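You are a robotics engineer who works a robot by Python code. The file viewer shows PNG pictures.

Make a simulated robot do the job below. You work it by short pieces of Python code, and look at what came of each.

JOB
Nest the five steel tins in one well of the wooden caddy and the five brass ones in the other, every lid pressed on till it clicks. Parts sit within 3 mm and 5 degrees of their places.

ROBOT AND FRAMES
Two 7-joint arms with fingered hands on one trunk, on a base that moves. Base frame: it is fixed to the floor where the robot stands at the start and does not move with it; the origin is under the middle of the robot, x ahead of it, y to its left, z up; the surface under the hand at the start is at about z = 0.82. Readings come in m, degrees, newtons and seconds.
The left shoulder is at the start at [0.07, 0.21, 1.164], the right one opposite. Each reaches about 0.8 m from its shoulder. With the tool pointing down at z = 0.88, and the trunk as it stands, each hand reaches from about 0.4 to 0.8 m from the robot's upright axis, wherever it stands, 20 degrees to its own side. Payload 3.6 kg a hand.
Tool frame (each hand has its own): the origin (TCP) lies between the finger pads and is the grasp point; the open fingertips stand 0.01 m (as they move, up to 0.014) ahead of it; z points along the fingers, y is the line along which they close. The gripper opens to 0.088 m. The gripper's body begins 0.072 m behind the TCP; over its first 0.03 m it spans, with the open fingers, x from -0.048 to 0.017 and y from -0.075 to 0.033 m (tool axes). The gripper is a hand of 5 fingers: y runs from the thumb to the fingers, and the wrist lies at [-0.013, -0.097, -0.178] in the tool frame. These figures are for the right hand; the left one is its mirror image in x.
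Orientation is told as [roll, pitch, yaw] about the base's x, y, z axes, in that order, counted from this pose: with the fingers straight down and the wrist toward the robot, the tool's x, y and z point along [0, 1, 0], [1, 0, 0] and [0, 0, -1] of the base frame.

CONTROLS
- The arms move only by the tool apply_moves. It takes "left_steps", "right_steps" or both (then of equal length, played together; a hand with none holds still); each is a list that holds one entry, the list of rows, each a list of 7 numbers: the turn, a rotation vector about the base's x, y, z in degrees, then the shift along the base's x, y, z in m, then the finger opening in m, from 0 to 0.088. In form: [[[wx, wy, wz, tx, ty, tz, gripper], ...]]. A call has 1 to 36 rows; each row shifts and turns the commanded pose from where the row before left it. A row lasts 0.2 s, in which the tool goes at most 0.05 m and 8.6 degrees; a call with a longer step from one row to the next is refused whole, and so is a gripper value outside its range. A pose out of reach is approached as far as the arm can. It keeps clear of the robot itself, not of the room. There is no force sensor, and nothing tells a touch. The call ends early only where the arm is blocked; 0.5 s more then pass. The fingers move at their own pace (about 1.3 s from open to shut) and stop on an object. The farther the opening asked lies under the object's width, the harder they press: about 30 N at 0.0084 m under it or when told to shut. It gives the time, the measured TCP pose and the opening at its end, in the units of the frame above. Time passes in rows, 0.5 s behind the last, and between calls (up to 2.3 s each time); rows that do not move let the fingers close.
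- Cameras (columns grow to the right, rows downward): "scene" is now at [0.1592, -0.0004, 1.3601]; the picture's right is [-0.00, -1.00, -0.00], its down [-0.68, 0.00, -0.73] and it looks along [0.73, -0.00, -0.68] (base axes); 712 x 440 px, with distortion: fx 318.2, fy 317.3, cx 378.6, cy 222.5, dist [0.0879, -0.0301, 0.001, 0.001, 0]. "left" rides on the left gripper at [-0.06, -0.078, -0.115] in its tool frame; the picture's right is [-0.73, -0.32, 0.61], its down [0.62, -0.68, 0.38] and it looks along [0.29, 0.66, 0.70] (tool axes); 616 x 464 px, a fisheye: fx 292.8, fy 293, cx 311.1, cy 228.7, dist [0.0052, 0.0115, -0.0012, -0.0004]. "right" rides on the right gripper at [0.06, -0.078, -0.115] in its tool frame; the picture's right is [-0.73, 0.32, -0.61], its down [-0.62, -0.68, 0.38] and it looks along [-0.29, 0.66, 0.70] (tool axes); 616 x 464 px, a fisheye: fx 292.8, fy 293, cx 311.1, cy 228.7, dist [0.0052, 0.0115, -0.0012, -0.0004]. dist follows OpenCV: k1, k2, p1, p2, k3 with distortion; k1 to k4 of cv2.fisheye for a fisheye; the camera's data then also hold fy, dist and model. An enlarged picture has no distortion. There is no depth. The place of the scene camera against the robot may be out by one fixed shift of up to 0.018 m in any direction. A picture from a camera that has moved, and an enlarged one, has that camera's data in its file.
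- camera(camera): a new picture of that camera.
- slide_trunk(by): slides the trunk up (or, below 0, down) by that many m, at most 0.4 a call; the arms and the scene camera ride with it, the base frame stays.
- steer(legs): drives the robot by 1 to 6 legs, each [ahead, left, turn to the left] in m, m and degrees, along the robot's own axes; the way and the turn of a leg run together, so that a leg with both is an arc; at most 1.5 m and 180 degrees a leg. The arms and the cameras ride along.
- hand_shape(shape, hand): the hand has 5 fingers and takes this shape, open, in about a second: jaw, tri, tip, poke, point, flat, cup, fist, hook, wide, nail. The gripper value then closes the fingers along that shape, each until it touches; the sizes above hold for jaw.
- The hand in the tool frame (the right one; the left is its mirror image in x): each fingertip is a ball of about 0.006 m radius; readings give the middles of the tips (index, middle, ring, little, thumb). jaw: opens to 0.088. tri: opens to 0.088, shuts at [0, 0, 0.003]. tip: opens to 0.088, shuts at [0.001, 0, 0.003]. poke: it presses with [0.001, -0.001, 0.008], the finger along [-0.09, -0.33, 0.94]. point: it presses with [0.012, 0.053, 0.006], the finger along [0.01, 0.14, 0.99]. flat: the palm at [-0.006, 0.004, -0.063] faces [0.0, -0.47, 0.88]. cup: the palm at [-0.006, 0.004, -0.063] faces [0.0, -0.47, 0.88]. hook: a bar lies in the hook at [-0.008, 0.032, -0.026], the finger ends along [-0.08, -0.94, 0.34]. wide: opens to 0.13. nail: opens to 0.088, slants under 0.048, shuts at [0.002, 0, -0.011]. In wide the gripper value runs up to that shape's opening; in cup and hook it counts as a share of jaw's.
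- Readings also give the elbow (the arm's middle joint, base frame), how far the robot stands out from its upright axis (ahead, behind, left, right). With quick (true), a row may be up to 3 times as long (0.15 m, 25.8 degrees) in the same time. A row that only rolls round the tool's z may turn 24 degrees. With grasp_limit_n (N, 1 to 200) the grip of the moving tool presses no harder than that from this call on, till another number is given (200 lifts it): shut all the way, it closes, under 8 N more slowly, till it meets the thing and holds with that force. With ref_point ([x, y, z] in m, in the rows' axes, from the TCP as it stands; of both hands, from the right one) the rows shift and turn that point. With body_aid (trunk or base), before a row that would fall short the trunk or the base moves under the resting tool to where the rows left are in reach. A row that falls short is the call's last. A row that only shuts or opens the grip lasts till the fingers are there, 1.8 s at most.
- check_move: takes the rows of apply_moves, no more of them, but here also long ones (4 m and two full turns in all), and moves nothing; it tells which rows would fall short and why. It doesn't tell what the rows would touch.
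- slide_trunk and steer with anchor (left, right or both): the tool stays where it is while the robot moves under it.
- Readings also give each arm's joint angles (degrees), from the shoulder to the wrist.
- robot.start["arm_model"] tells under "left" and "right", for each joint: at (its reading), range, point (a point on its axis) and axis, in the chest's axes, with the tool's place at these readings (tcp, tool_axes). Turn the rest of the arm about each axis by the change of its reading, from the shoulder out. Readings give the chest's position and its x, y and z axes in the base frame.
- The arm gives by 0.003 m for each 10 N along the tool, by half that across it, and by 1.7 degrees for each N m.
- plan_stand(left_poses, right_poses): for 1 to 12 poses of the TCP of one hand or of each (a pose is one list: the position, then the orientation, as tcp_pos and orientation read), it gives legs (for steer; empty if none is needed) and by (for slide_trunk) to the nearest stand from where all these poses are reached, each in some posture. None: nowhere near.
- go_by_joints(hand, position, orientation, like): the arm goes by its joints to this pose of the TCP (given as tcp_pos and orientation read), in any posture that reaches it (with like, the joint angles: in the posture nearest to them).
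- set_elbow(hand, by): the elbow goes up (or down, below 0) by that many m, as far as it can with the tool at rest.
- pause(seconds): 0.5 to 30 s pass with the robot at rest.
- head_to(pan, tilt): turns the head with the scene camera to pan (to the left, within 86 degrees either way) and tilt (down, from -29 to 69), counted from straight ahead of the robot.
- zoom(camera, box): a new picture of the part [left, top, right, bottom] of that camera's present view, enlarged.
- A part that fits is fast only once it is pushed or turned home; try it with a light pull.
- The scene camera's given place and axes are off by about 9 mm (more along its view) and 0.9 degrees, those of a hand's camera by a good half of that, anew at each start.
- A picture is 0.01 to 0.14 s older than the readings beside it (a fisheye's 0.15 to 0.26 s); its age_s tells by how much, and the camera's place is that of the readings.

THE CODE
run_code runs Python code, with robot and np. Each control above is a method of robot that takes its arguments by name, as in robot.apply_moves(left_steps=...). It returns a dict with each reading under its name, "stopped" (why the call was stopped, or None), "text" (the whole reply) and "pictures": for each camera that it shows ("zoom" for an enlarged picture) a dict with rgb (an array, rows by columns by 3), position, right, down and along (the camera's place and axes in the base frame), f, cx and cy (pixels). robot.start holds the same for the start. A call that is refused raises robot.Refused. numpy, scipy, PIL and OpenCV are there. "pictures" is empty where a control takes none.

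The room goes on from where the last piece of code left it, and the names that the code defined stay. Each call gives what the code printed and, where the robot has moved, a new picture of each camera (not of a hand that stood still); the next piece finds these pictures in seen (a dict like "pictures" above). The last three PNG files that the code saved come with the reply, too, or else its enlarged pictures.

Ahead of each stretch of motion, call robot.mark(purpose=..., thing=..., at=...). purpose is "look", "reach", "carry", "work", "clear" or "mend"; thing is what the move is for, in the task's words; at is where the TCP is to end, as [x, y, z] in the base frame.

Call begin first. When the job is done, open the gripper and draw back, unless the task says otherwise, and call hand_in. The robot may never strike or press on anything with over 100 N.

Request:
begin()

```text
The code runs in /workdir/runs/start0.
time: 0.0
left_tcp_pos: [0.5248, 0.1578, 1.1337]
left_orientation: [0.0, 0.1, 0.0]
left_width: 0.088
left_shape: jaw
left_fingertips: [[-0.0053, 0.0492, 0.0024], [0.0092, 0.0504, 0.0031], [0.0232, 0.0501, 0.0005], [0.0359, 0.0481, -0.0157], [0.0, -0.0501, 0.0007]]
left_joint angles: [116.7, 47.6, -94.8, 110.7, 79.0, -80.9, 64.4]
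left_elbow: [0.2739, 0.4163, 1.2643]
right_tcp_pos: [0.5051, -0.2613, 1.121]
right_orientation: [0.1, 0.3, 0.1]
right_width: 0.0875
right_shape: jaw
right_fingertips: [[0.005, 0.049, 0.0018], [-0.0091, 0.0497, 0.0032], [-0.0228, 0.05, -0.0009], [-0.0366, 0.0487, -0.0162], [-0.0004, -0.0507, 0.0012]]
right_joint angles: [-16.6, 135.6, 21.8, 115.9, 100.2, -44.0, 51.4]
right_elbow: [0.1612, -0.4149, 1.3701]
trunk travel left (down, up): [-0.7, 0.24]
robot x, y, heading: [0.0017, -0.0008, 0.1]
stands out: [0.59, 0.267, 0.482, 0.496]
chest position: [0.0034, 0.0, 1.1627]
chest axes: [[1.0, 0.0, -0.0025], [0.0, 1.0, 0.0002], [0.0025, -0.0002, 1.0]]
head pan, tilt: [-0.1, 42.6]
at 0 s; pictures: scene, right, left
```

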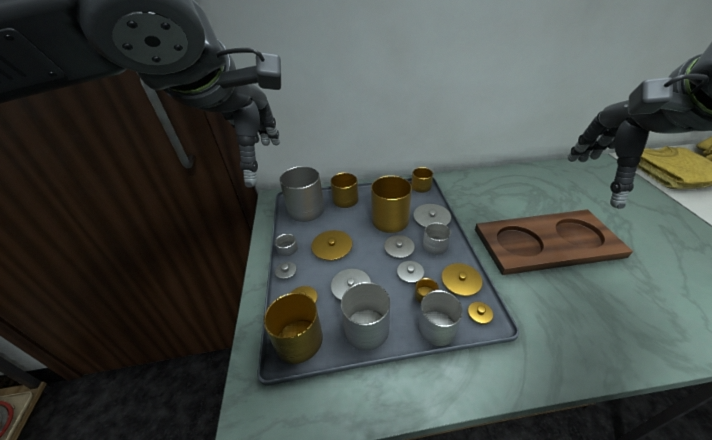

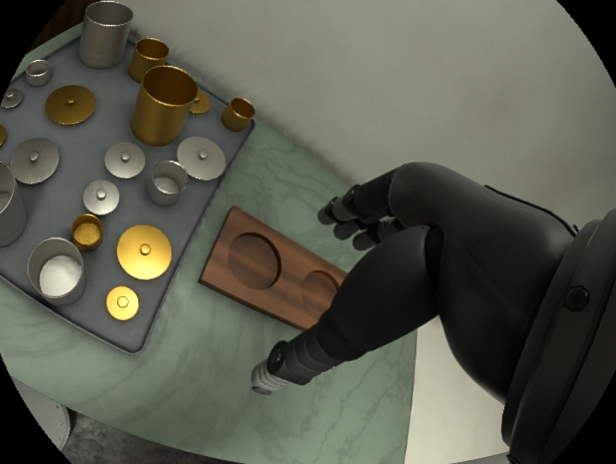

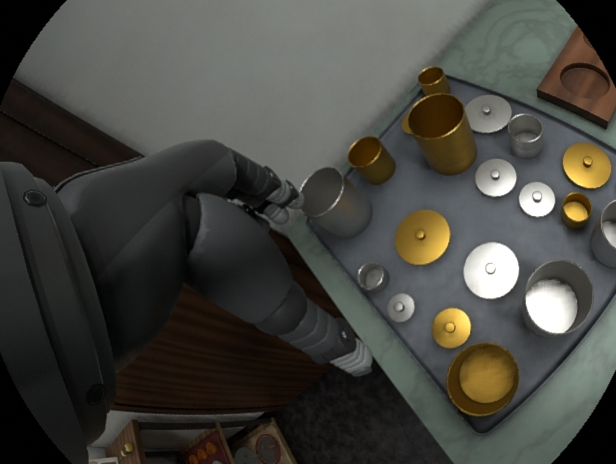

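```python
import json, pickle
from PIL import Image
print(robot.start.keys())
print(robot.start['text'])
for k,v in robot.start['pictures'].items():
    print(k, {a:b for a,b in v.items() if a!='rgb'})
print(json.dumps(robot.start['arm_model'], default=str)[:4000])
z=robot.zoom(camera='scene', box=[240,150,540,400])
print(z['text'])
P=z['pictures']['zoom']; print({a:b for a,b in P.items() if a!='rgb'}, P['rgb'].shape)
Image.fromarray(P['rgb']).save('z0.png')
```

```text
dict_keys(['stopped', 'text', 'time', 'left_tcp_pos', 'left_orientation', 'left_width', 'left_shape', 'left_fingertips', 'left_joint angles', 'left_elbow', 'right_tcp_pos', 'right_orientation', 'right_width', 'right_shape', 'right_fingertips', 'right_joint angles', 'right_elbow', 'trunk travel left (down, up)', 'robot x, y, heading', 'stands out', 'chest position', 'chest axes', 'head pan, tilt', 'pictures', 'arm_model'])
time: 0.0
left_tcp_pos: [0.5248, 0.1578, 1.1337]
left_orientation: [0.0, 0.1, 0.0]
left_width: 0.088
left_shape: jaw
left_fingertips: [[-0.0053, 0.0492, 0.0024], [0.0092, 0.0504, 0.0031], [0.0232, 0.0501, 0.0005], [0.0359, 0.0481, -0.0157], [0.0, -0.0501, 0.0007]]
left_joint angles: [116.7, 47.6, -94.8, 110.7, 79.0, -80.9, 64.4]
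left_elbow: [0.2739, 0.4163, 1.2643]
right_tcp_pos: [0.5051, -0.2613, 1.121]
right_orientation: [0.1, 0.3, 0.1]
right_width: 0.0875
right_shape: jaw
right_fingertips: [[0.005, 0.049, 0.0018], [-0.0091, 0.0497, 0.0032], [-0.0228, 0.05, -0.0009], [-0.0366, 0.0487, -0.0162], [-0.0004, -0.0507, 0.0012]]
right_joint angles: [-16.6, 135.6, 21.8, 115.9, 100.2, -44.0, 51.4]
right_elbow: [0.1612, -0.4149, 1.3701]
trunk travel left (down, up): [-0.7, 0.24]
robot x, y, heading: [0.0017, -0.0008, 0.1]
stands out: [0.59, 0.267, 0.482, 0.496]
chest position: [0.0034, 0.0, 1.1627]
chest axes: [[1.0, 0.0, -0.0025], [0.0, 1.0, 0.0002], [0.0025, -0.0002, 1.0]]
head pan, tilt: [-0.1, 42.6]
scene {'position': array([ 1.5920e-01, -4.0000e-04,  1.3601e+00]), 'right': array([-1.8e-03, -1.0e+00, -2.0e-04]), 'down': array([-0.6793,  0.0013, -0.7338]), 'along': array([ 0.7338, -0.0012, -0.6793]), 'f': 318.2, 'cx': 378.6, 'cy': 222.5, 'fy': 317.3, 'dist': array([ 0.0879, -0.0301,  0.001 ,  0.001 ,  0.    ]), 'model': 'radial', 'age_s': 0.125}
right {'position': array([ 0.4269, -0.201 ,  1.2349]), 'right': array([ 0.3252, -0.7258,  0.6063]), 'down': array([-0.6814, -0.6244, -0.382 ]), 'along': array([ 0.6557, -0.2889, -0.6976]), 'f': 292.8, 'cx': 311.1, 'cy': 228.7, 'fy': 293.0, 'dist': array([ 0.0052,  0.0115, -0.0012, -0.0004]), 'model': 'fisheye', 'age_s': 0.189}
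left {'position': array([0.4463, 0.097 , 1.2501]), 'right': array([-0.3238, -0.7258, -0.6069]), 'down': array([-0.6825,  0.6235, -0.3814]), 'along': array([ 0.6552,  0.2908, -0.6973]), 'f': 292.8, 'cx': 311.1, 'cy': 228.7, 'fy': 293.0, 'dist': array([ 0.0052,  0.0115, -0.0012, -0.0004]), 'model': 'fisheye', 'age_s': 0.214}
{"left": {"at": [116.73, 47.58, -94.84, 110.73, 78.97, -80.93, 64.36], "range": [[-66.0, 170.0], [-23.0, 147.0], [-147.0, 147.0], [2.0, 144.0], [-164.0, 164.0], [-81.0, 81.0], [-172.0, 172.0]], "point": [[0.0671, 0.1426, 0.0003], [0.0671, 0.2105, 0.0003], [0.1224, 0.2785, 0.0283], [0.2719, 0.4174, 0.1013], [0.3361, 0.3477, 0.1246], [0.4225, 0.1714, 0.1509], [0.4557, 0.1714, 0.1071]], "axis": [[0.0, -1.0, 0.0002], [-0.4521, 0.0002, 0.892], [-0.6017, -0.7383, -0.3048], [0.3949, 0.0567, -0.917], [-0.4363, 0.8899, -0.1329], [-0.718, -0.4333, -0.5446], [-0.6043, -0.0002, 0.7968]], "slides": [false, false, false, false, false, false, false], "tcp": [0.5199, 0.1588, -0.0266], "tool_axes": [[-0.0007, 1.0, -0.0003], [1.0, 0.0007, 0.0031], [0.0031, -0.0003, -1.0]]}, "right": {"at": [-16.59, 135.57, 21.76, 115.91, 100.19, -43.97, 51.41], "range": [[-66.0, 170.0], [-23.0, 147.0], [-147.0, 147.0], [2.0, 144.0], [-164.0, 164.0], [-81.0, 81.0], [-172.0, 172.0]], "point": [[0.0671, -0.1421, 0.0003], [0.0671, -0.2101, 0.0004], [0.0857, -0.2745, 0.0634], [0.1572, -0.4171, 0.2101], [0.2473, -0.3813, 0.1988], [0.4016, -0.2736, 0.137], [0.4348, -0.2736, 0.0931]], "axis": [[0.0, -1.0, 0.0002], [-0.9591, 0.0001, 0.2831], [0.2022, -0.6999, 0.685], [-0.1714, 0.6634, 0.7284], [0.7789, 0.5439, -0.3121], [0.624, -0.6231, 0.4715], [0.6037, 0.0013, -0.7972]], "slides": [false, false, false, false, false, false, false], "tcp": [0.4988, -0.2608, -0.0406], "tool_axes": [[-0.0014, 1.0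, 0.0005], [1.0, 0.0014, 0.0023], [0.0023, 0.0005, -1.0]]}}
1.80 times; it has an f, cx and cy of its own
{'position': array([ 1.5920e-01, -4.0000e-04,  1.3601e+00]), 'right': array([-1.8e-03, -1.0e+00, -2.0e-04]), 'down': array([-0.6793,  0.0013, -0.7338]), 'along': array([ 0.7338, -0.0012, -0.6793]), 'f': 572.6, 'cx': 336.8, 'cy': 130.2, 'age_s': 0.125} (443, 712, 3)
at 0 s; pictures: z0.png
```

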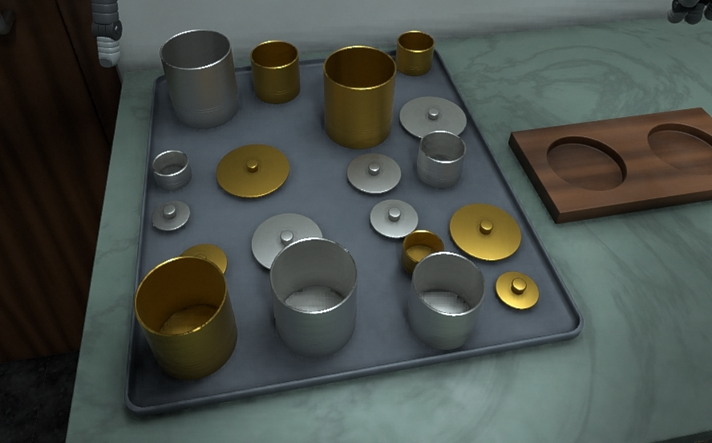

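```python
import os
PICS={}
def zoom(cam, box, name):
    z=robot.zoom(camera=cam, box=box)
    P=z['pictures']['zoom']; PICS[name]=P
    Image.fromarray(P['rgb']).save(name+'.png')
    print(name, {a:(np.round(b,4) if not isinstance(b,str) else b) for a,b in P.items() if a!='rgb'}, P['rgb'].shape)
    return P
zoom('scene',[260,155,380,260],'s1')
zoom('scene',[360,155,480,260],'s2')
zoom('scene',[250,250,400,380],'s3')
print(os.getcwd())
```

```text
s1 {'position': array([ 1.5920e-01, -4.0000e-04,  1.3601e+00]), 'right': array([-1.8e-03, -1.0e+00, -2.0e-04]), 'down': array([-0.6793,  0.0013, -0.7338]), 'along': array([ 0.7338, -0.0012, -0.6793]), 'f': np.float64(1340.9), 'cx': np.float64(600.3), 'cy': np.float64(284.2), 'age_s': np.float64(0.125)} (443, 712, 3)
s2 {'position': array([ 1.5920e-01, -4.0000e-04,  1.3601e+00]), 'right': array([-1.8e-03, -1.0e+00, -2.0e-04]), 'down': array([-0.6793,  0.0013, -0.7338]), 'along': array([ 0.7338, -0.0012, -0.6793]), 'f': np.float64(1340.9), 'cx': np.float64(183.5), 'cy': np.float64(284.2), 'age_s': np.float64(0.125)} (443, 712, 3)
s3 {'position': array([ 1.5920e-01, -4.0000e-04,  1.3601e+00]), 'right': array([-1.8e-03, -1.0e+00, -2.0e-04]), 'down': array([-0.6793,  0.0013, -0.7338]), 'along': array([ 0.7338, -0.0012, -0.6793]), 'f': np.float64(1104.6), 'cx': np.float64(539.2), 'cy': np.float64(-94.4), 'age_s': np.float64(0.125)} (443, 712, 3)
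/workdir/runs/start0
at 0 s; pictures: s1.png, s2.png, s3.png
```

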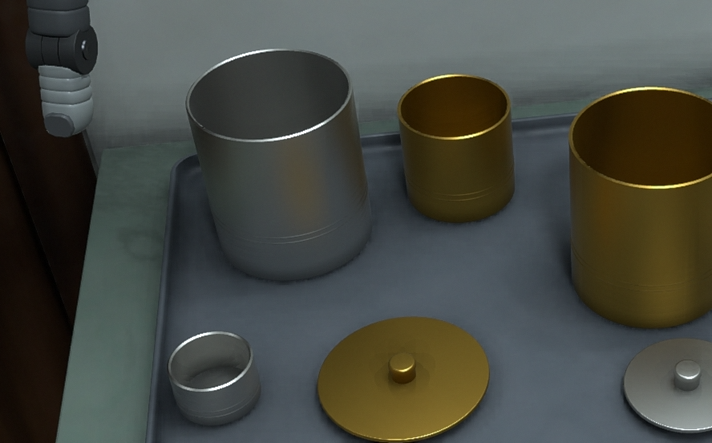

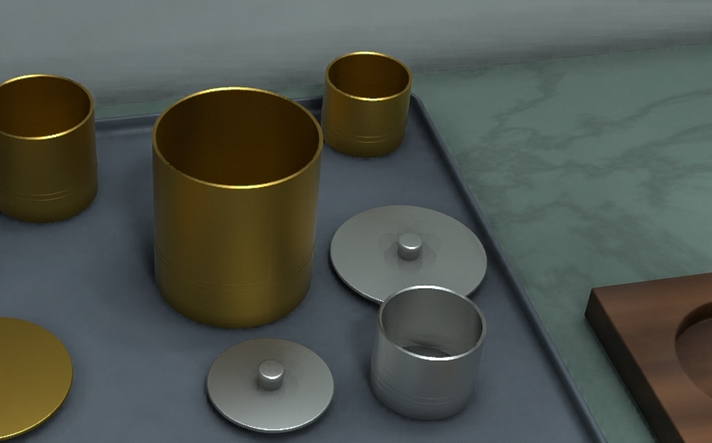

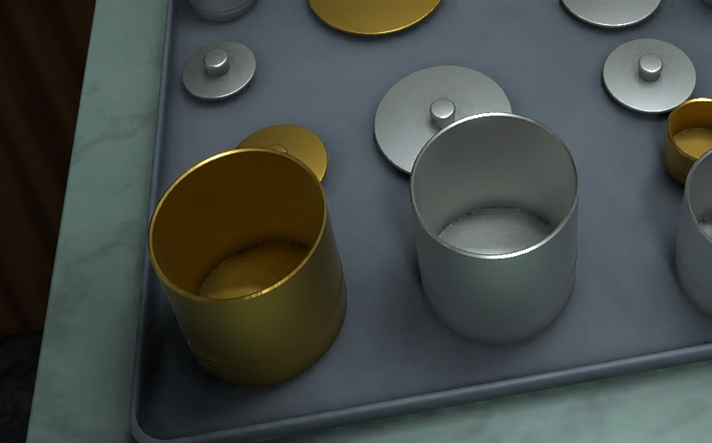

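```python
zoom('scene',[380,240,530,360],'s4')
zoom('scene',[465,190,645,290],'s5')
zoom('left',[290,50,616,440],'l0')
```

```text
s4 {'position': array([ 1.5920e-01, -4.0000e-04,  1.3601e+00]), 'right': array([-1.8e-03, -1.0e+00, -2.0e-04]), 'down': array([-0.6793,  0.0013, -0.7338]), 'along': array([ 0.7338, -0.0012, -0.6793]), 'f': np.float64(1187.8), 'cx': np.float64(76.3), 'cy': np.float64(-64.0), 'age_s': np.float64(0.125)} (443, 712, 3)
s5 {'position': array([ 1.5920e-01, -4.0000e-04,  1.3601e+00]), 'right': array([-1.8e-03, -1.0e+00, -2.0e-04]), 'down': array([-0.6793,  0.0013, -0.7338]), 'along': array([ 0.7338, -0.0012, -0.6793]), 'f': np.float64(1339.8), 'cx': np.float64(-359.7), 'cy': np.float64(148.5), 'age_s': np.float64(0.125)} (443, 712, 3)
l0 {'position': array([0.4463, 0.097 , 1.2501]), 'right': array([-0.3238, -0.7258, -0.6069]), 'down': array([-0.6825,  0.6235, -0.3814]), 'along': array([ 0.6552,  0.2908, -0.6973]), 'f': np.float64(143.6), 'cx': np.float64(307.8), 'cy': np.float64(307.8), 'age_s': np.float64(0.214)} (616, 616, 3)
at 0 s; pictures: s4.png, s5.png, l0.png
```

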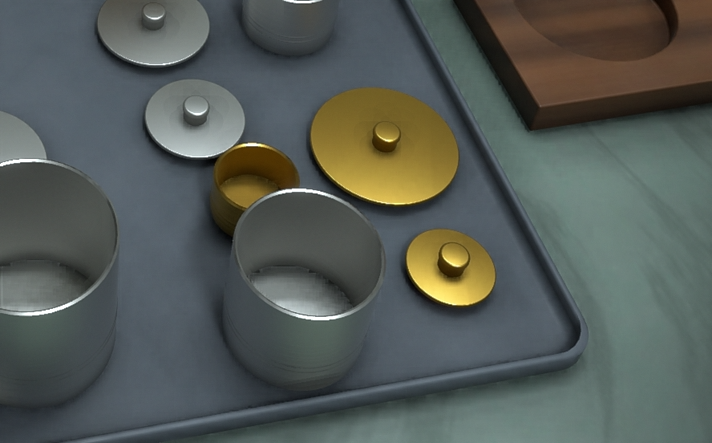

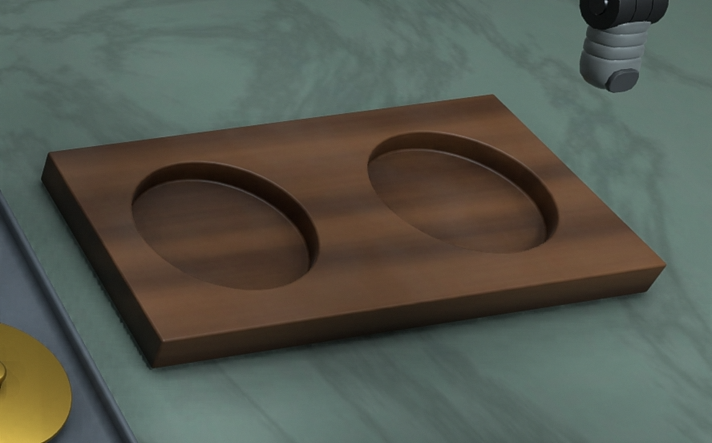

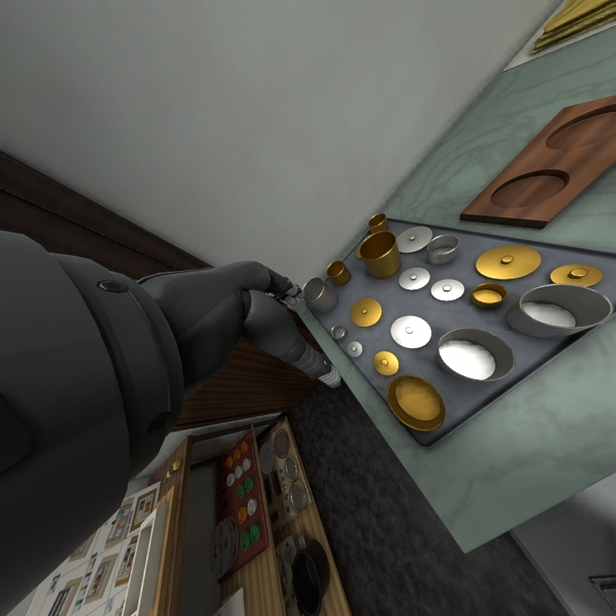

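```python
zoom('left',[380,60,520,200],'l1')
zoom('left',[350,230,490,370],'l2')
zoom('right',[120,40,260,180],'r1')
```

```text
l1 {'position': array([0.4463, 0.097 , 1.2501]), 'right': array([-0.3238, -0.7258, -0.6069]), 'down': array([-0.6825,  0.6235, -0.3814]), 'along': array([ 0.6552,  0.2908, -0.6973]), 'f': np.float64(817.3), 'cx': np.float64(-196.7), 'cy': np.float64(676.6), 'age_s': np.float64(0.214)} (616, 616, 3)
l2 {'position': array([0.4463, 0.097 , 1.2501]), 'right': array([-0.3238, -0.7258, -0.6069]), 'down': array([-0.6825,  0.6235, -0.3814]), 'along': array([ 0.6552,  0.2908, -0.6973]), 'f': np.float64(974.4), 'cx': np.float64(-130.4), 'cy': np.float64(11.1), 'age_s': np.float64(0.214)} (616, 616, 3)
r1 {'position': array([ 0.4269, -0.201 ,  1.2349]), 'right': array([ 0.3252, -0.7258,  0.6063]), 'down': array([-0.6814, -0.6244, -0.382 ]), 'along': array([ 0.6557, -0.2889, -0.6976]), 'f': np.float64(841.7), 'cx': np.float64(765.5), 'cy': np.float64(756.9), 'age_s': np.float64(0.189)} (616, 616, 3)
at 0 s; pictures: l1.png, l2.png, r1.png
```

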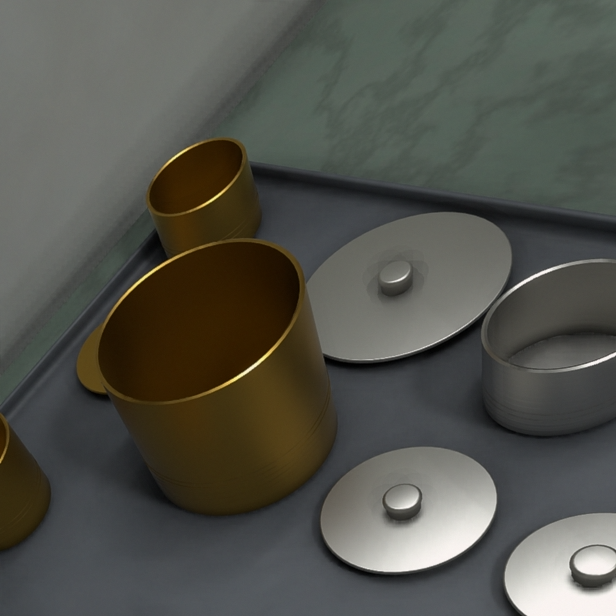

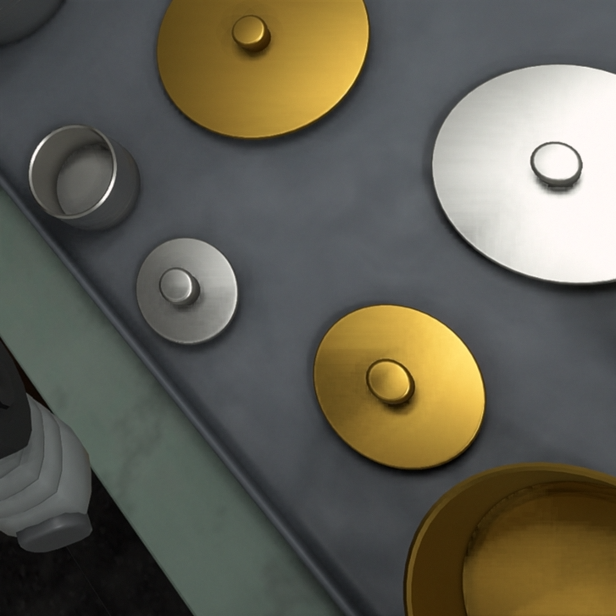

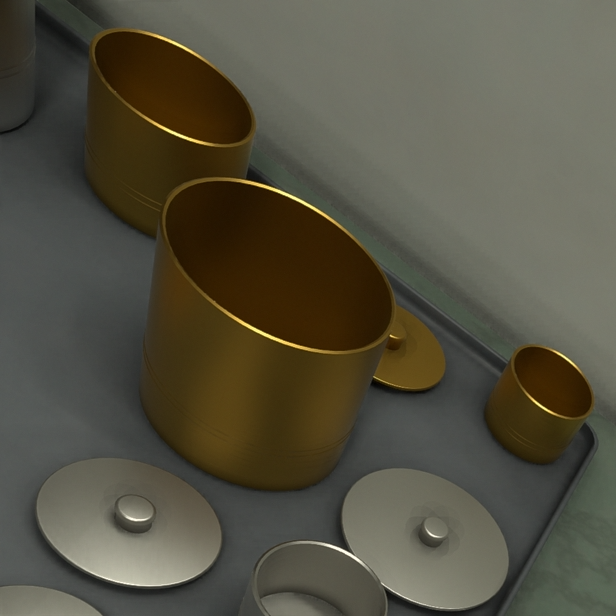

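```python
import cv2
from scipy.spatial.transform import Rotation as Rot
from scipy.optimize import least_squares
from scipy import ndimage as ndi
np.set_printoptions(precision=4, suppress=True, linewidth=160)
def camR(P):
    R=np.stack([P['right'],P['down'],P['along']],1).astype(float)
    u,s,vt=np.linalg.svd(R); return u@vt
def proj_c(P,Xc):
    Xc=np.atleast_2d(Xc)
    m=P.get('model')
    x=Xc[:,0]/Xc[:,2]; y=Xc[:,1]/Xc[:,2]
    if m=='fisheye':
        r=np.hypot(Xc[:,0],Xc[:,1]); th=np.arctan2(r,Xc[:,2]); k=P['dist']
        td=th*(1+k[0]*th**2+k[1]*th**4+k[2]*th**6+k[3]*th**8)
        x=td*Xc[:,0]/np.maximum(r,1e-12); y=td*Xc[:,1]/np.maximum(r,1e-12)
    elif m=='radial':
        k1,k2,p1,p2,k3=P['dist']; r2=x*x+y*y; g=1+k1*r2+k2*r2**2+k3*r2**3
        x,y=x*g+2*p1*x*y+p2*(r2+2*x*x), y*g+p1*(r2+2*y*y)+2*p2*x*y
    return np.stack([P['f']*x+P['cx'],P.get('fy',P['f'])*y+P['cy']],1)
def ray_c(P,uv):
    uv=np.atleast_2d(np.array(uv,float)); m=P.get('model')
    x=(uv[:,0]-P['cx'])/P['f']; y=(uv[:,1]-P['cy'])/P.get('fy',P['f'])
    if m=='fisheye':
        td=np.hypot(x,y); th=td.copy(); k=P['dist']
        for _ in range(20): th=td/(1+k[0]*th**2+k[1]*th**4+k[2]*th**6+k[3]*th**8)
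        s=np.sin(th)/np.maximum(td,1e-12); d=np.stack([x*s,y*s,np.cos(th)],1)
    else:
        if m=='radial':
            K=np.array([[P['f'],0,P['cx']],[0,P['fy'],P['cy']],[0,0,1]])
            u=cv2.undistortPoints(uv[:,None,:],K,np.array(P['dist']))[:,0]; x,y=u[:,0],u[:,1]
        d=np.stack([x,y,np.ones_like(x)],1)
    return d/np.linalg.norm(d,axis=1,keepdims=True)
def tri(obs):
    A=np.zeros((3,3));b=np.zeros(3);L=[]
    for P,uv in obs:
        d=camR(P)@ray_c(P,uv)[0]; M=np.eye(3)-np.outer(d,d); A+=M;b+=M@P['position'];L.append((M,P['position']))
    X=np.linalg.solve(A,b); return X,[round(1000*np.linalg.norm(M@(X-p)),1) for M,p in L]
S0=robot.start['pictures']
pts={'SLa':[(433,213),(487,111),(203,156)],'SLb':[(400,243),(495,175),(124,159)],'SLc':[(411,268),(537,198),(101,195)],
'SLd':[(351,283),(490,268),(34,157)],'SLe':[(286,268),(398,307),(9,96)],'BLa':[(332,242),(420,235),(70,103)],'BLb':[(462,276),(589,163),(145,249)],
'BLc':[(481,310),None,(123,302)],'BLd':[(304,293),(450,327),None],
'Sa':[(300,178),(322,191),(108,13)],'Sb':[(365,303),(558,298),None],'Sc':[(441,306),None,(56,268)],'Sd':[(437,230),(526,127),(170,177)],'Se':[(285,240),(370,277),(38,68)],
'Ba':[(391,187),(436,116),(169,85)],'Bb':[(291,313),(483,379),None],'Bc':[(344,180),(365,151),(151,47)],'Bd':[(423,172),(431,74),(242,108)],'Be':[(427,286),(577,206),(87,229)]}
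for k,v in pts.items():
    obs=[(S0[c],uv) for c,uv in zip(['scene','left','right'],v) if uv]
    print(k,*tri(obs))
```

```text
SLa [ 0.7551 -0.1297  0.8482] [np.float64(8.0), np.float64(6.5), np.float64(4.4)]
SLb [ 0.6516 -0.0442  0.8485] [np.float64(6.7), np.float64(7.4), np.float64(4.7)]
SLc [ 0.5816 -0.0634  0.8476] [np.float64(6.6), np.float64(5.1), np.float64(4.3)]
SLd [0.5505 0.0567 0.8438] [np.float64(8.3), np.float64(6.7), np.float64(5.3)]
SLe [0.5871 0.194  0.8437] [np.float64(6.7), np.float64(6.3), np.float64(4.1)]
BLa [0.6596 0.1063 0.8443] [np.float64(5.9), np.float64(6.9), np.float64(3.7)]
BLb [ 0.5624 -0.1633  0.8489] [np.float64(7.8), np.float64(4.8), np.float64(5.5)]
BLc [ 0.485  -0.1816  0.8467] [np.float64(6.5), np.float64(6.5)]
BLd [0.5273 0.1462 0.8304] [np.float64(0.7), np.float64(0.7)]
Sa [0.7771 0.1814 0.9383] [np.float64(6.8), np.float64(6.3), np.float64(1.9)]
Sb [0.462  0.0203 0.8965] [np.float64(1.9), np.float64(1.9)]
Sc [ 0.4579 -0.1012  0.8984] [np.float64(4.1), np.float64(4.1)]
Sd [ 0.6576 -0.1243  0.8833] [np.float64(5.9), np.float64(6.1), np.float64(3.6)]
Se [0.652  0.2058 0.8579] [np.float64(4.7), np.float64(3.3), np.float64(2.6)]
Ba [ 0.7395 -0.0259  0.9382] [np.float64(5.9), np.float64(5.8), np.float64(2.7)]
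Bb [0.4402 0.138  0.9024] [np.float64(1.7), np.float64(1.7)]
Bc [0.8156 0.0872 0.9064] [np.float64(7.7), np.float64(6.6), np.float64(2.4)]
Bd [ 0.8777 -0.1151  0.8869] [np.float64(7.8), np.float64(8.8), np.float64(4.1)]
Be [ 0.5277 -0.0892  0.8627] [np.float64(7.2), np.float64(6.1), np.float64(4.9)]
at 0 s; pictures: none, as the robot has not moved
```

```python
RO={}
for k,v in pts.items():
    obs=[(S0[c],uv) for c,uv in zip(['scene','left','right'],v) if uv]
    RO[k]=tri(obs)[0]
RO['BLe']=np.array([0.85,-0.045,0.848])
RO['W1']=np.array([0.66,-0.31,0.85]); RO['W2']=np.array([0.68,-0.44,0.85])
def projw(P,X): return proj_c(P,(np.atleast_2d(X)-P['position'])@camR(P))
def zq(cam,box,name):
    z=robot.zoom(camera=cam, box=[int(round(b)) for b in box]); P=z['pictures']['zoom']; P['cam']=cam; PICS[name]=P; return P
for k,X in RO.items():
    Xm=X.copy()
    if 'L' not in k and k[0]!='W': Xm[2]=(X[2]+0.835)/2
    for cam in ['scene','left','right']:
        uv=projw(S0[cam],Xm)[0]; H,W=S0[cam]['rgb'].shape[:2]
        if not(0<uv[0]<W and 0<uv[1]<H): continue
        hw,hh=(70,44) if cam=='scene' else (48,48)
        u=np.clip(uv[0],hw,W-hw); v=np.clip(uv[1],hh,H-hh)
        try: zq(cam,[u-hw,v-hh,u+hw,v+hh],f'0_{cam}_{k}')
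        except Exception as e: print(k,cam,e)
def montage(names,fn,cols=4,size=356,imgs=None):
    ims=[]
    for i,n in enumerate(names):
        a=(imgs[i] if imgs is not None else PICS[n]['rgb']); s=size/max(a.shape[:2])
        a=cv2.resize(a,None,fx=s,fy=s,interpolation=cv2.INTER_AREA).copy()
        cv2.putText(a,n,(3,14),cv2.FONT_HERSHEY_SIMPLEX,0.45,(255,0,0),1); ims.append(a)
    h=max(a.shape[0] for a in ims); w=max(a.shape[1] for a in ims)
    rows=(len(ims)+cols-1)//cols; M=np.zeros((rows*h,cols*w,3),np.uint8)
    for i,a in enumerate(ims): M[(i//cols)*h:(i//cols)*h+a.shape[0],(i%cols)*w:(i%cols)*w+a.shape[1]]=a
    Image.fromarray(M).save(fn)
for cam in ['scene','left','right']:
    montage([n for n in PICS if n.startswith('0_'+cam)],f'm_{cam}.png',cols=5,size=300)
```

```text
at 0 s; pictures: m_scene.png, m_left.png, m_right.png
```

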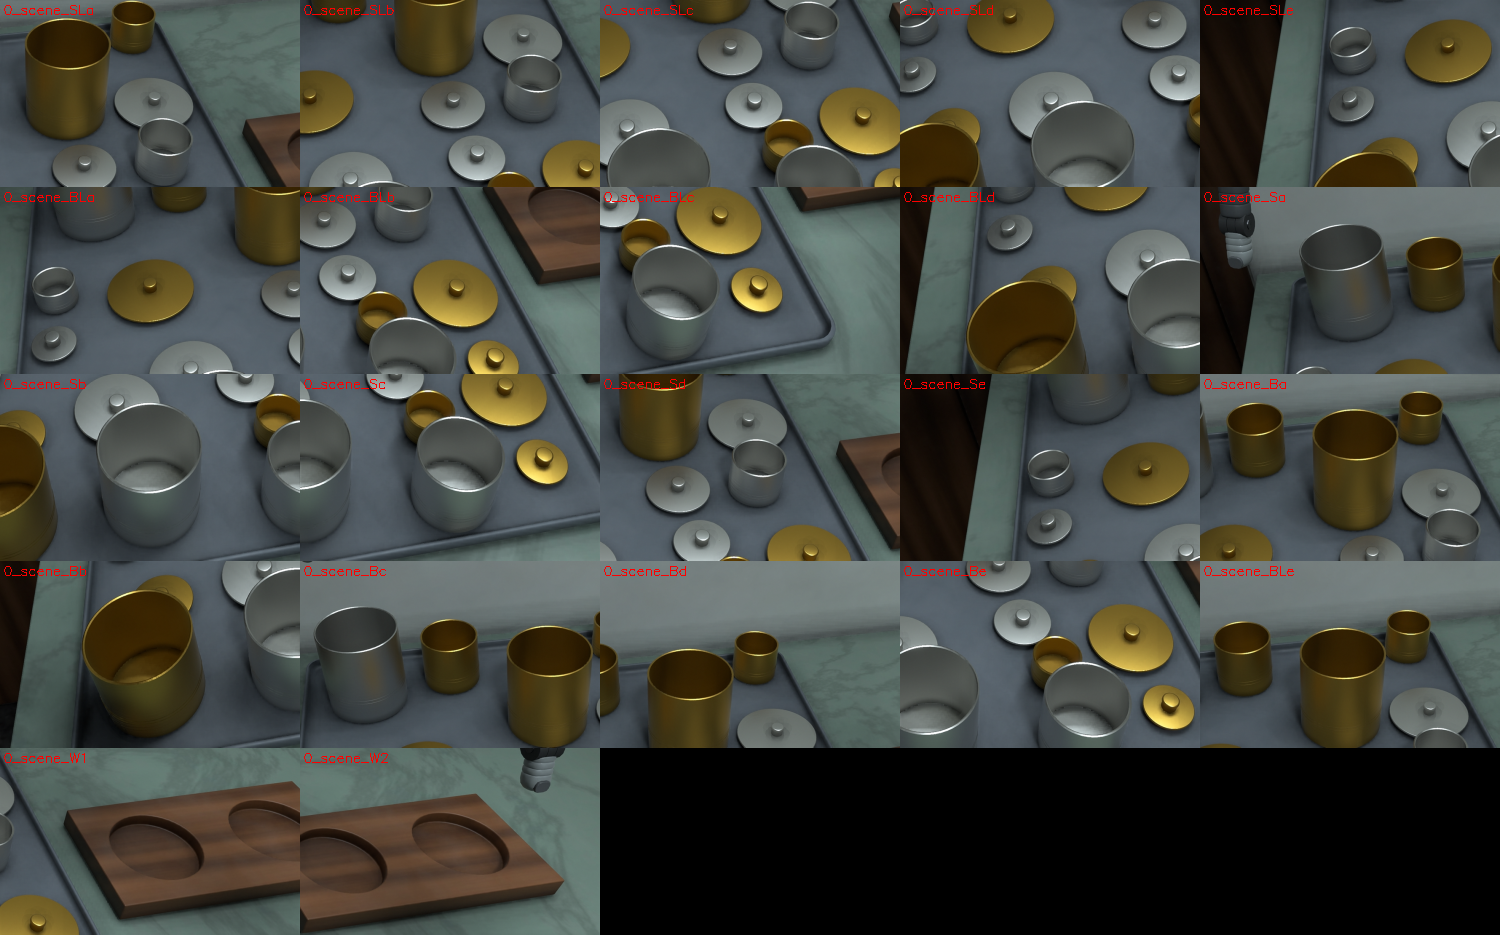

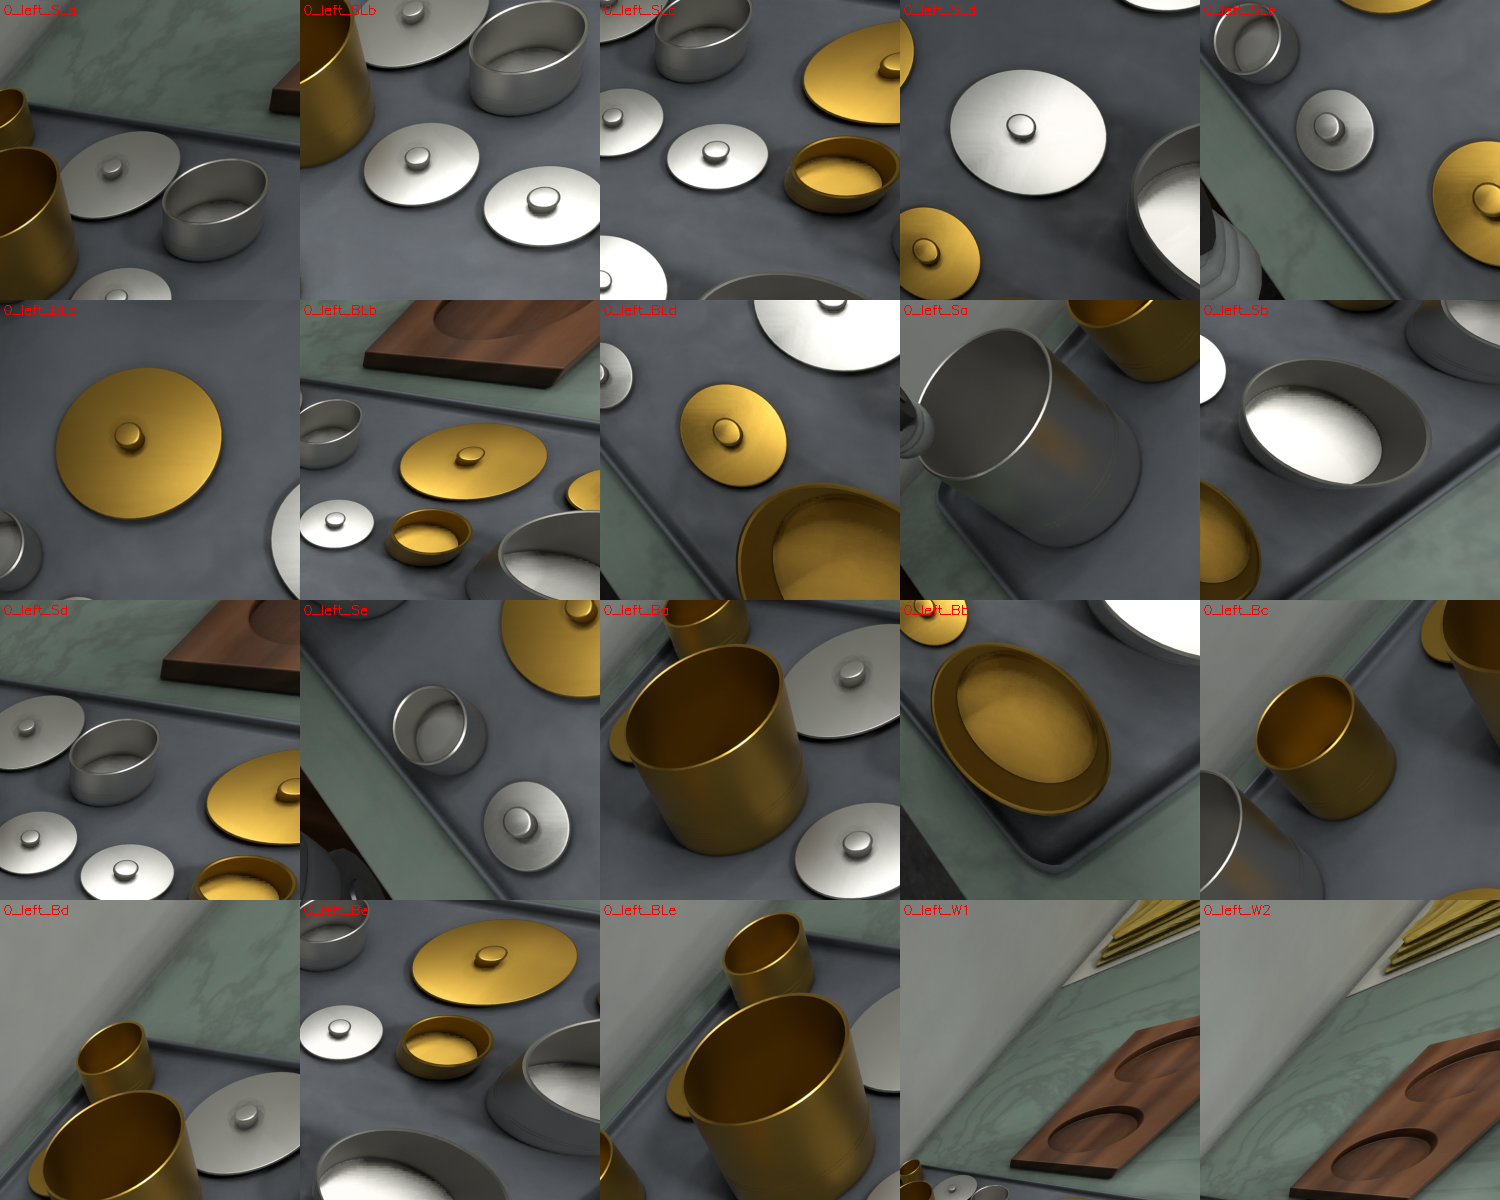

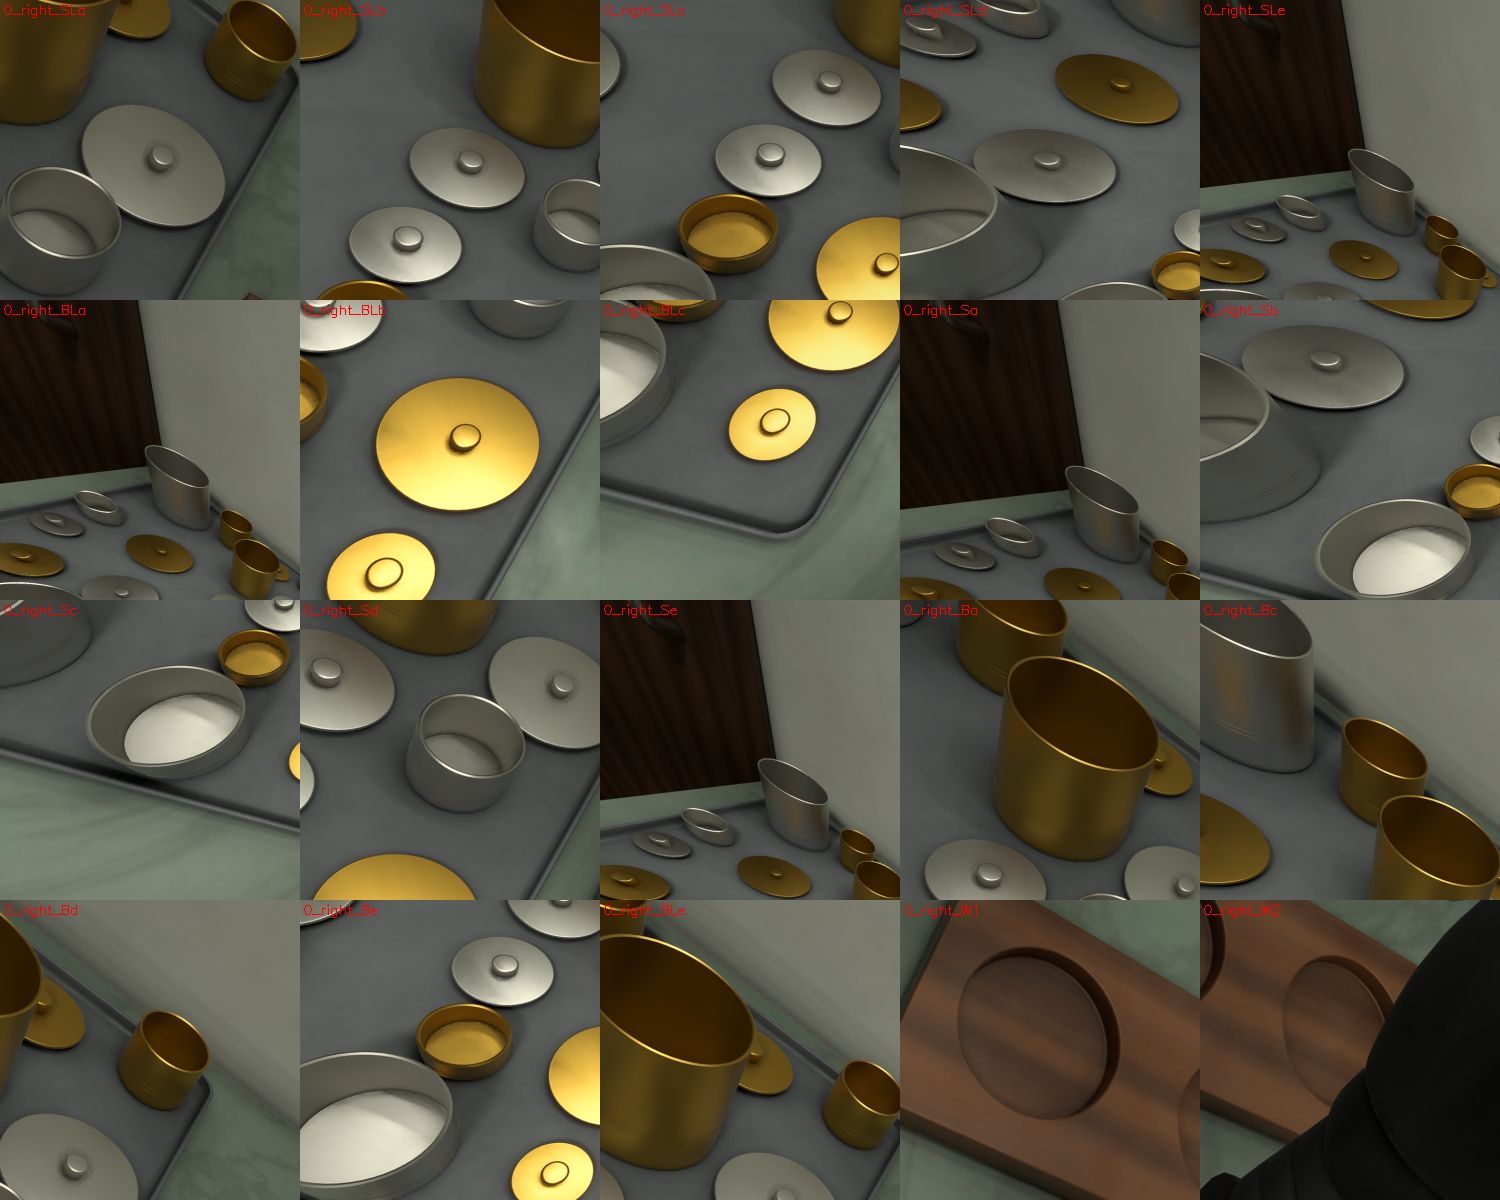

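```python
CAL={c:np.zeros(6) for c in ['scene','left','right']}   # rotvec (cam axes), shift (cam axes)
def pose(P,cal=None):
    c=(CAL if cal is None else cal)[P['cam']]
    R0=camR(P); R=R0@Rot.from_rotvec(c[:3]).as_matrix(); p=P['position']+R0@c[3:6]
    if 'dp' in P:
        p=p+P['dp'][3:]; R=Rot.from_rotvec(P['dp'][:3]).as_matrix()@R
    return R,p
def pw(P,X,cal=None):
    R,p=pose(P,cal); return proj_c(P,(np.atleast_2d(X)-p)@R)
def back(P,uv,z,cal=None):
    R,p=pose(P,cal); d=ray_c(P,uv)@R.T; t=(z-p[2])/d[:,2]; return p+d*t[:,None]
def rect(P,c,half=0.06,res=0.0003):
    n=int(half/res); g=np.arange(-n,n+1)*res
    # picture up = +x, picture left = +y
    X=np.stack([np.repeat(c[0]-g,len(g)),np.tile(c[1]-g,len(g)),np.full(len(g)**2,c[2])],1)
    uv=pw(P,X).astype(np.float32).reshape(len(g),len(g),2)
    return cv2.remap(P['rgb'],uv[...,0],uv[...,1],cv2.INTER_LINEAR)
def samp(P,uv):
    if 'g' not in P: P['g']=ndi.gaussian_filter(P['rgb'].astype(np.float32),(0.7,0.7,0))
    sh=uv.shape[:-1]; u=uv.reshape(-1,2)
    out=np.stack([ndi.map_coordinates(P['g'][...,k],[u[:,1],u[:,0]],order=1,cval=np.nan) for k in range(3)],1)
    return out.reshape(sh+(3,))
def circ(c,r,n=90,ang=None):
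    a=np.linspace(0,2*np.pi,n,endpoint=False) if ang is None else ang
    return np.stack([c[0]+r*np.cos(a),c[1]+r*np.sin(a),np.full(len(a),c[2])],1)
def hough(P,c,rr,half=0.065,res=0.0004,smax=0.022,mode='edge'):
    A=rect(P,c,half,res).astype(np.float32); valid=ndi.binary_erosion(A.sum(2)>0,iterations=4)
    G=np.log(A.mean(2)+15)
    n=A.shape[0]; best=(-1e9,)
    if mode=='edge':
        gx=ndi.gaussian_filter(G,1,order=(0,1))*valid; gy=ndi.gaussian_filter(G,1,order=(1,0))*valid
        m=np.hypot(gx,gy)+1e-6; s=np.minimum(m,0.03)/m; ch=[gx*s,gy*s]
    else:
        a=ndi.gaussian_filter(G,1.5,order=(0,2))*valid;b=ndi.gaussian_filter(G,1.5,order=(1,1))*valid;d=ndi.gaussian_filter(G,1.5,order=(2,0))*valid
        m=np.sqrt(a*a+2*b*b+d*d)+1e-6; s=np.minimum(m,0.015)/m; ch=[a*s,b*s,d*s]
    ch=[x.astype(np.float32) for x in ch]
    for r in rr:
        rp=r/res; k=int(rp+3); yy,xx=np.mgrid[-k:k+1,-k:k+1]; rho=np.hypot(xx,yy)+1e-9; w=np.exp(-(rho-rp)**2/0.8); w/=w.sum()
        ks=[-w*xx/rho,-w*yy/rho] if mode=='edge' else [-w*xx*xx/rho**2,-2*w*xx*yy/rho**2,-w*yy*yy/rho**2]
        S=sum(cv2.filter2D(x,-1,q.astype(np.float32),borderType=cv2.BORDER_CONSTANT) for x,q in zip(ch,ks))
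        m=int(smax/res); h=n//2; T=S[h-m:h+m+1,h-m:h+m+1]; i,j=np.unravel_index(T.argmax(),T.shape)
        if T[i,j]>best[0]: best=(T[i,j],np.array([c[0]-(i-m)*res,c[1]-(j-m)*res,c[2]]),r)
    return best
def draw(img,P,X,col=(0,255,0),closed=True):
    uv=pw(P,X); cv2.polylines(img,[np.round(uv*16).astype(np.int32)],closed,col,1,cv2.LINE_AA,4)
ZG={'Sa':0.925,'Sb':0.908,'Sc':0.892,'Sd':0.875,'Se':0.858,'Ba':0.925,'Bb':0.908,'Bc':0.892,'Bd':0.875,'Be':0.858}
RO['Sb'][:2]=[0.457,0.022]; RO['Bb'][:2]=[0.435,0.14]
H0={}
for cam in ['scene','left','right']:
    names=[];ims=[]
    for k,X in RO.items():
        n=f'0_{cam}_{k}'
        if n not in PICS or k[0]=='W': continue
        P=PICS[n]; lid='L' in k
        z=0.838 if lid else ZG[k]
        uv=pw(P,X); c=back(P,uv,X[2]-0.008 if lid else X[2])[0] if True else None
        c=X.copy(); c[2]=X[2]-0.008 if lid else X[2]
        b=hough(P,c,np.arange(0.016,0.048,0.0004),mode='edge' if lid else 'ridge',smax=0.018)
        H0[n]=b
        im=P['rgb'].copy(); draw(im,P,circ(b[1],b[2])); names.append(n); ims.append(im)
        print(n,round(float(b[0]),4),b[1],round(b[2]*2000,1))
    montage(names,f'm_{cam}.png',cols=5,size=300,imgs=ims)
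```

```text
0_scene_SLa 0.0245 [ 0.7467 -0.1329  0.8402] 90.4
0_scene_SLb 0.0282 [ 0.644  -0.047   0.8405] 66.4
0_scene_SLc 0.0296 [ 0.574  -0.0666  0.8396] 54.4
0_scene_SLd 0.0194 [0.5441 0.0543 0.8358] 79.2
0_scene_SLe 0.0239 [0.5811 0.1916 0.8357] 43.2
0_scene_BLa 0.0144 [0.6512 0.1039 0.8363] 89.6
0_scene_BLb 0.0196 [ 0.5544 -0.1673  0.8409] 78.4
0_scene_BLc 0.0284 [ 0.481  -0.1868  0.8387] 42.4
0_scene_BLd 0.006 [0.5221 0.147  0.8224] 52.8
0_scene_Sa 0.0132 [0.7691 0.1798 0.9383] 87.2
0_scene_Sb 0.0118 [0.4626 0.0204 0.8965] 80.8
0_scene_Sc 0.0111 [ 0.4515 -0.104   0.8984] 64.8
0_scene_Sd 0.0133 [ 0.646  -0.1275  0.8833] 52.8
0_scene_Se 0.0125 [0.644  0.2014 0.8579] 41.6
0_scene_Ba 0.0149 [ 0.7303 -0.0295  0.9382] 87.2
0_scene_Bb 0.0111 [0.4374 0.1392 0.9024] 79.2
0_scene_Bc 0.0145 [0.802  0.0836 0.9064] 63.2
0_scene_Bd 0.0148 [ 0.8621 -0.1171  0.8869] 52.0
0_scene_Be 0.0064 [ 0.5181 -0.0916  0.8627] 39.2
0_scene_BLe 0.0065 [ 0.8408 -0.0382  0.84  ] 67.2
0_left_SLa 0.0271 [ 0.7667 -0.1321  0.8402] 92.0
0_left_SLb 0.0299 [ 0.6612 -0.0454  0.8405] 67.2
0_left_SLc 0.03 [ 0.5892 -0.0658  0.8396] 55.2
0_left_SLd 0.03 [0.5565 0.0547 0.8358] 79.2
0_left_SLe 0.0297 [0.5931 0.1936 0.8357] 44.0
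0_left_BLa 0.0256 [0.6676 0.1059 0.8363] 92.0
0_left_BLb 0.0252 [ 0.5712 -0.1665  0.8409] 78.4
0_left_BLd 0.0297 [0.5269 0.1474 0.8224] 56.8
0_left_Sa 0.0107 [0.7899 0.185  0.9383] 89.6
0_left_Sb 0.01 [0.4638 0.0156 0.8965] 80.8
0_left_Sd 0.0141 [ 0.6652 -0.1251  0.8833] 53.6
0_left_Se 0.0135 [0.6572 0.2042 0.8579] 42.4
0_left_Ba 0.0146 [ 0.7503 -0.0267  0.9382] 88.8
0_left_Bb 0.0097 [0.4406 0.136  0.9024] 81.6
0_left_Bc 0.0144 [0.826  0.0892 0.9064] 64.8
0_left_Bd 0.0145 [ 0.8881 -0.1135  0.8869] 52.8
0_left_Be 0.0115 [ 0.5333 -0.0912  0.8627] 40.0
0_left_BLe 0.0088 [ 0.8648 -0.0342  0.84  ] 69.6
0_right_SLa 0.0287 [ 0.7575 -0.1245  0.8402] 91.2
0_right_SLb 0.0294 [ 0.654  -0.0386  0.8405] 66.4
0_right_SLc 0.0296 [ 0.5828 -0.0578  0.8396] 54.4
0_right_SLd 0.02 [0.5517 0.0647 0.8358] 78.4
0_right_SLe 0.0186 [0.5883 0.2012 0.8357] 43.2
0_right_BLa 0.0112 [0.6608 0.1123 0.8363] 88.8
0_right_BLb 0.0297 [ 0.564  -0.1585  0.8409] 77.6
0_right_BLc 0.0299 [ 0.4894 -0.1768  0.8387] 42.4
0_right_Sa 0.0139 [0.7819 0.1846 0.9383] 88.0
0_right_Sb 0.0044 [0.4618 0.0396 0.8965] 78.4
0_right_Sc 0.0135 [ 0.4607 -0.0964  0.8984] 64.8
0_right_Sd 0.0122 [ 0.6568 -0.1215  0.8833] 52.8
0_right_Se 0.0147 [0.6528 0.211  0.8579] 41.6
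0_right_Ba 0.0142 [ 0.7415 -0.0243  0.9382] 87.2
0_right_Bc 0.014 [0.816  0.086  0.9064] 63.2
0_right_Bd 0.0148 [ 0.8761 -0.1131  0.8869] 52.0
0_right_Be 0.0107 [ 0.5273 -0.0836  0.8627] 39.2
0_right_BLe 0.0103 [ 0.8552 -0.0274  0.84  ] 67.2
at 0 s; pictures: m_scene.png, m_left.png, m_right.png
```

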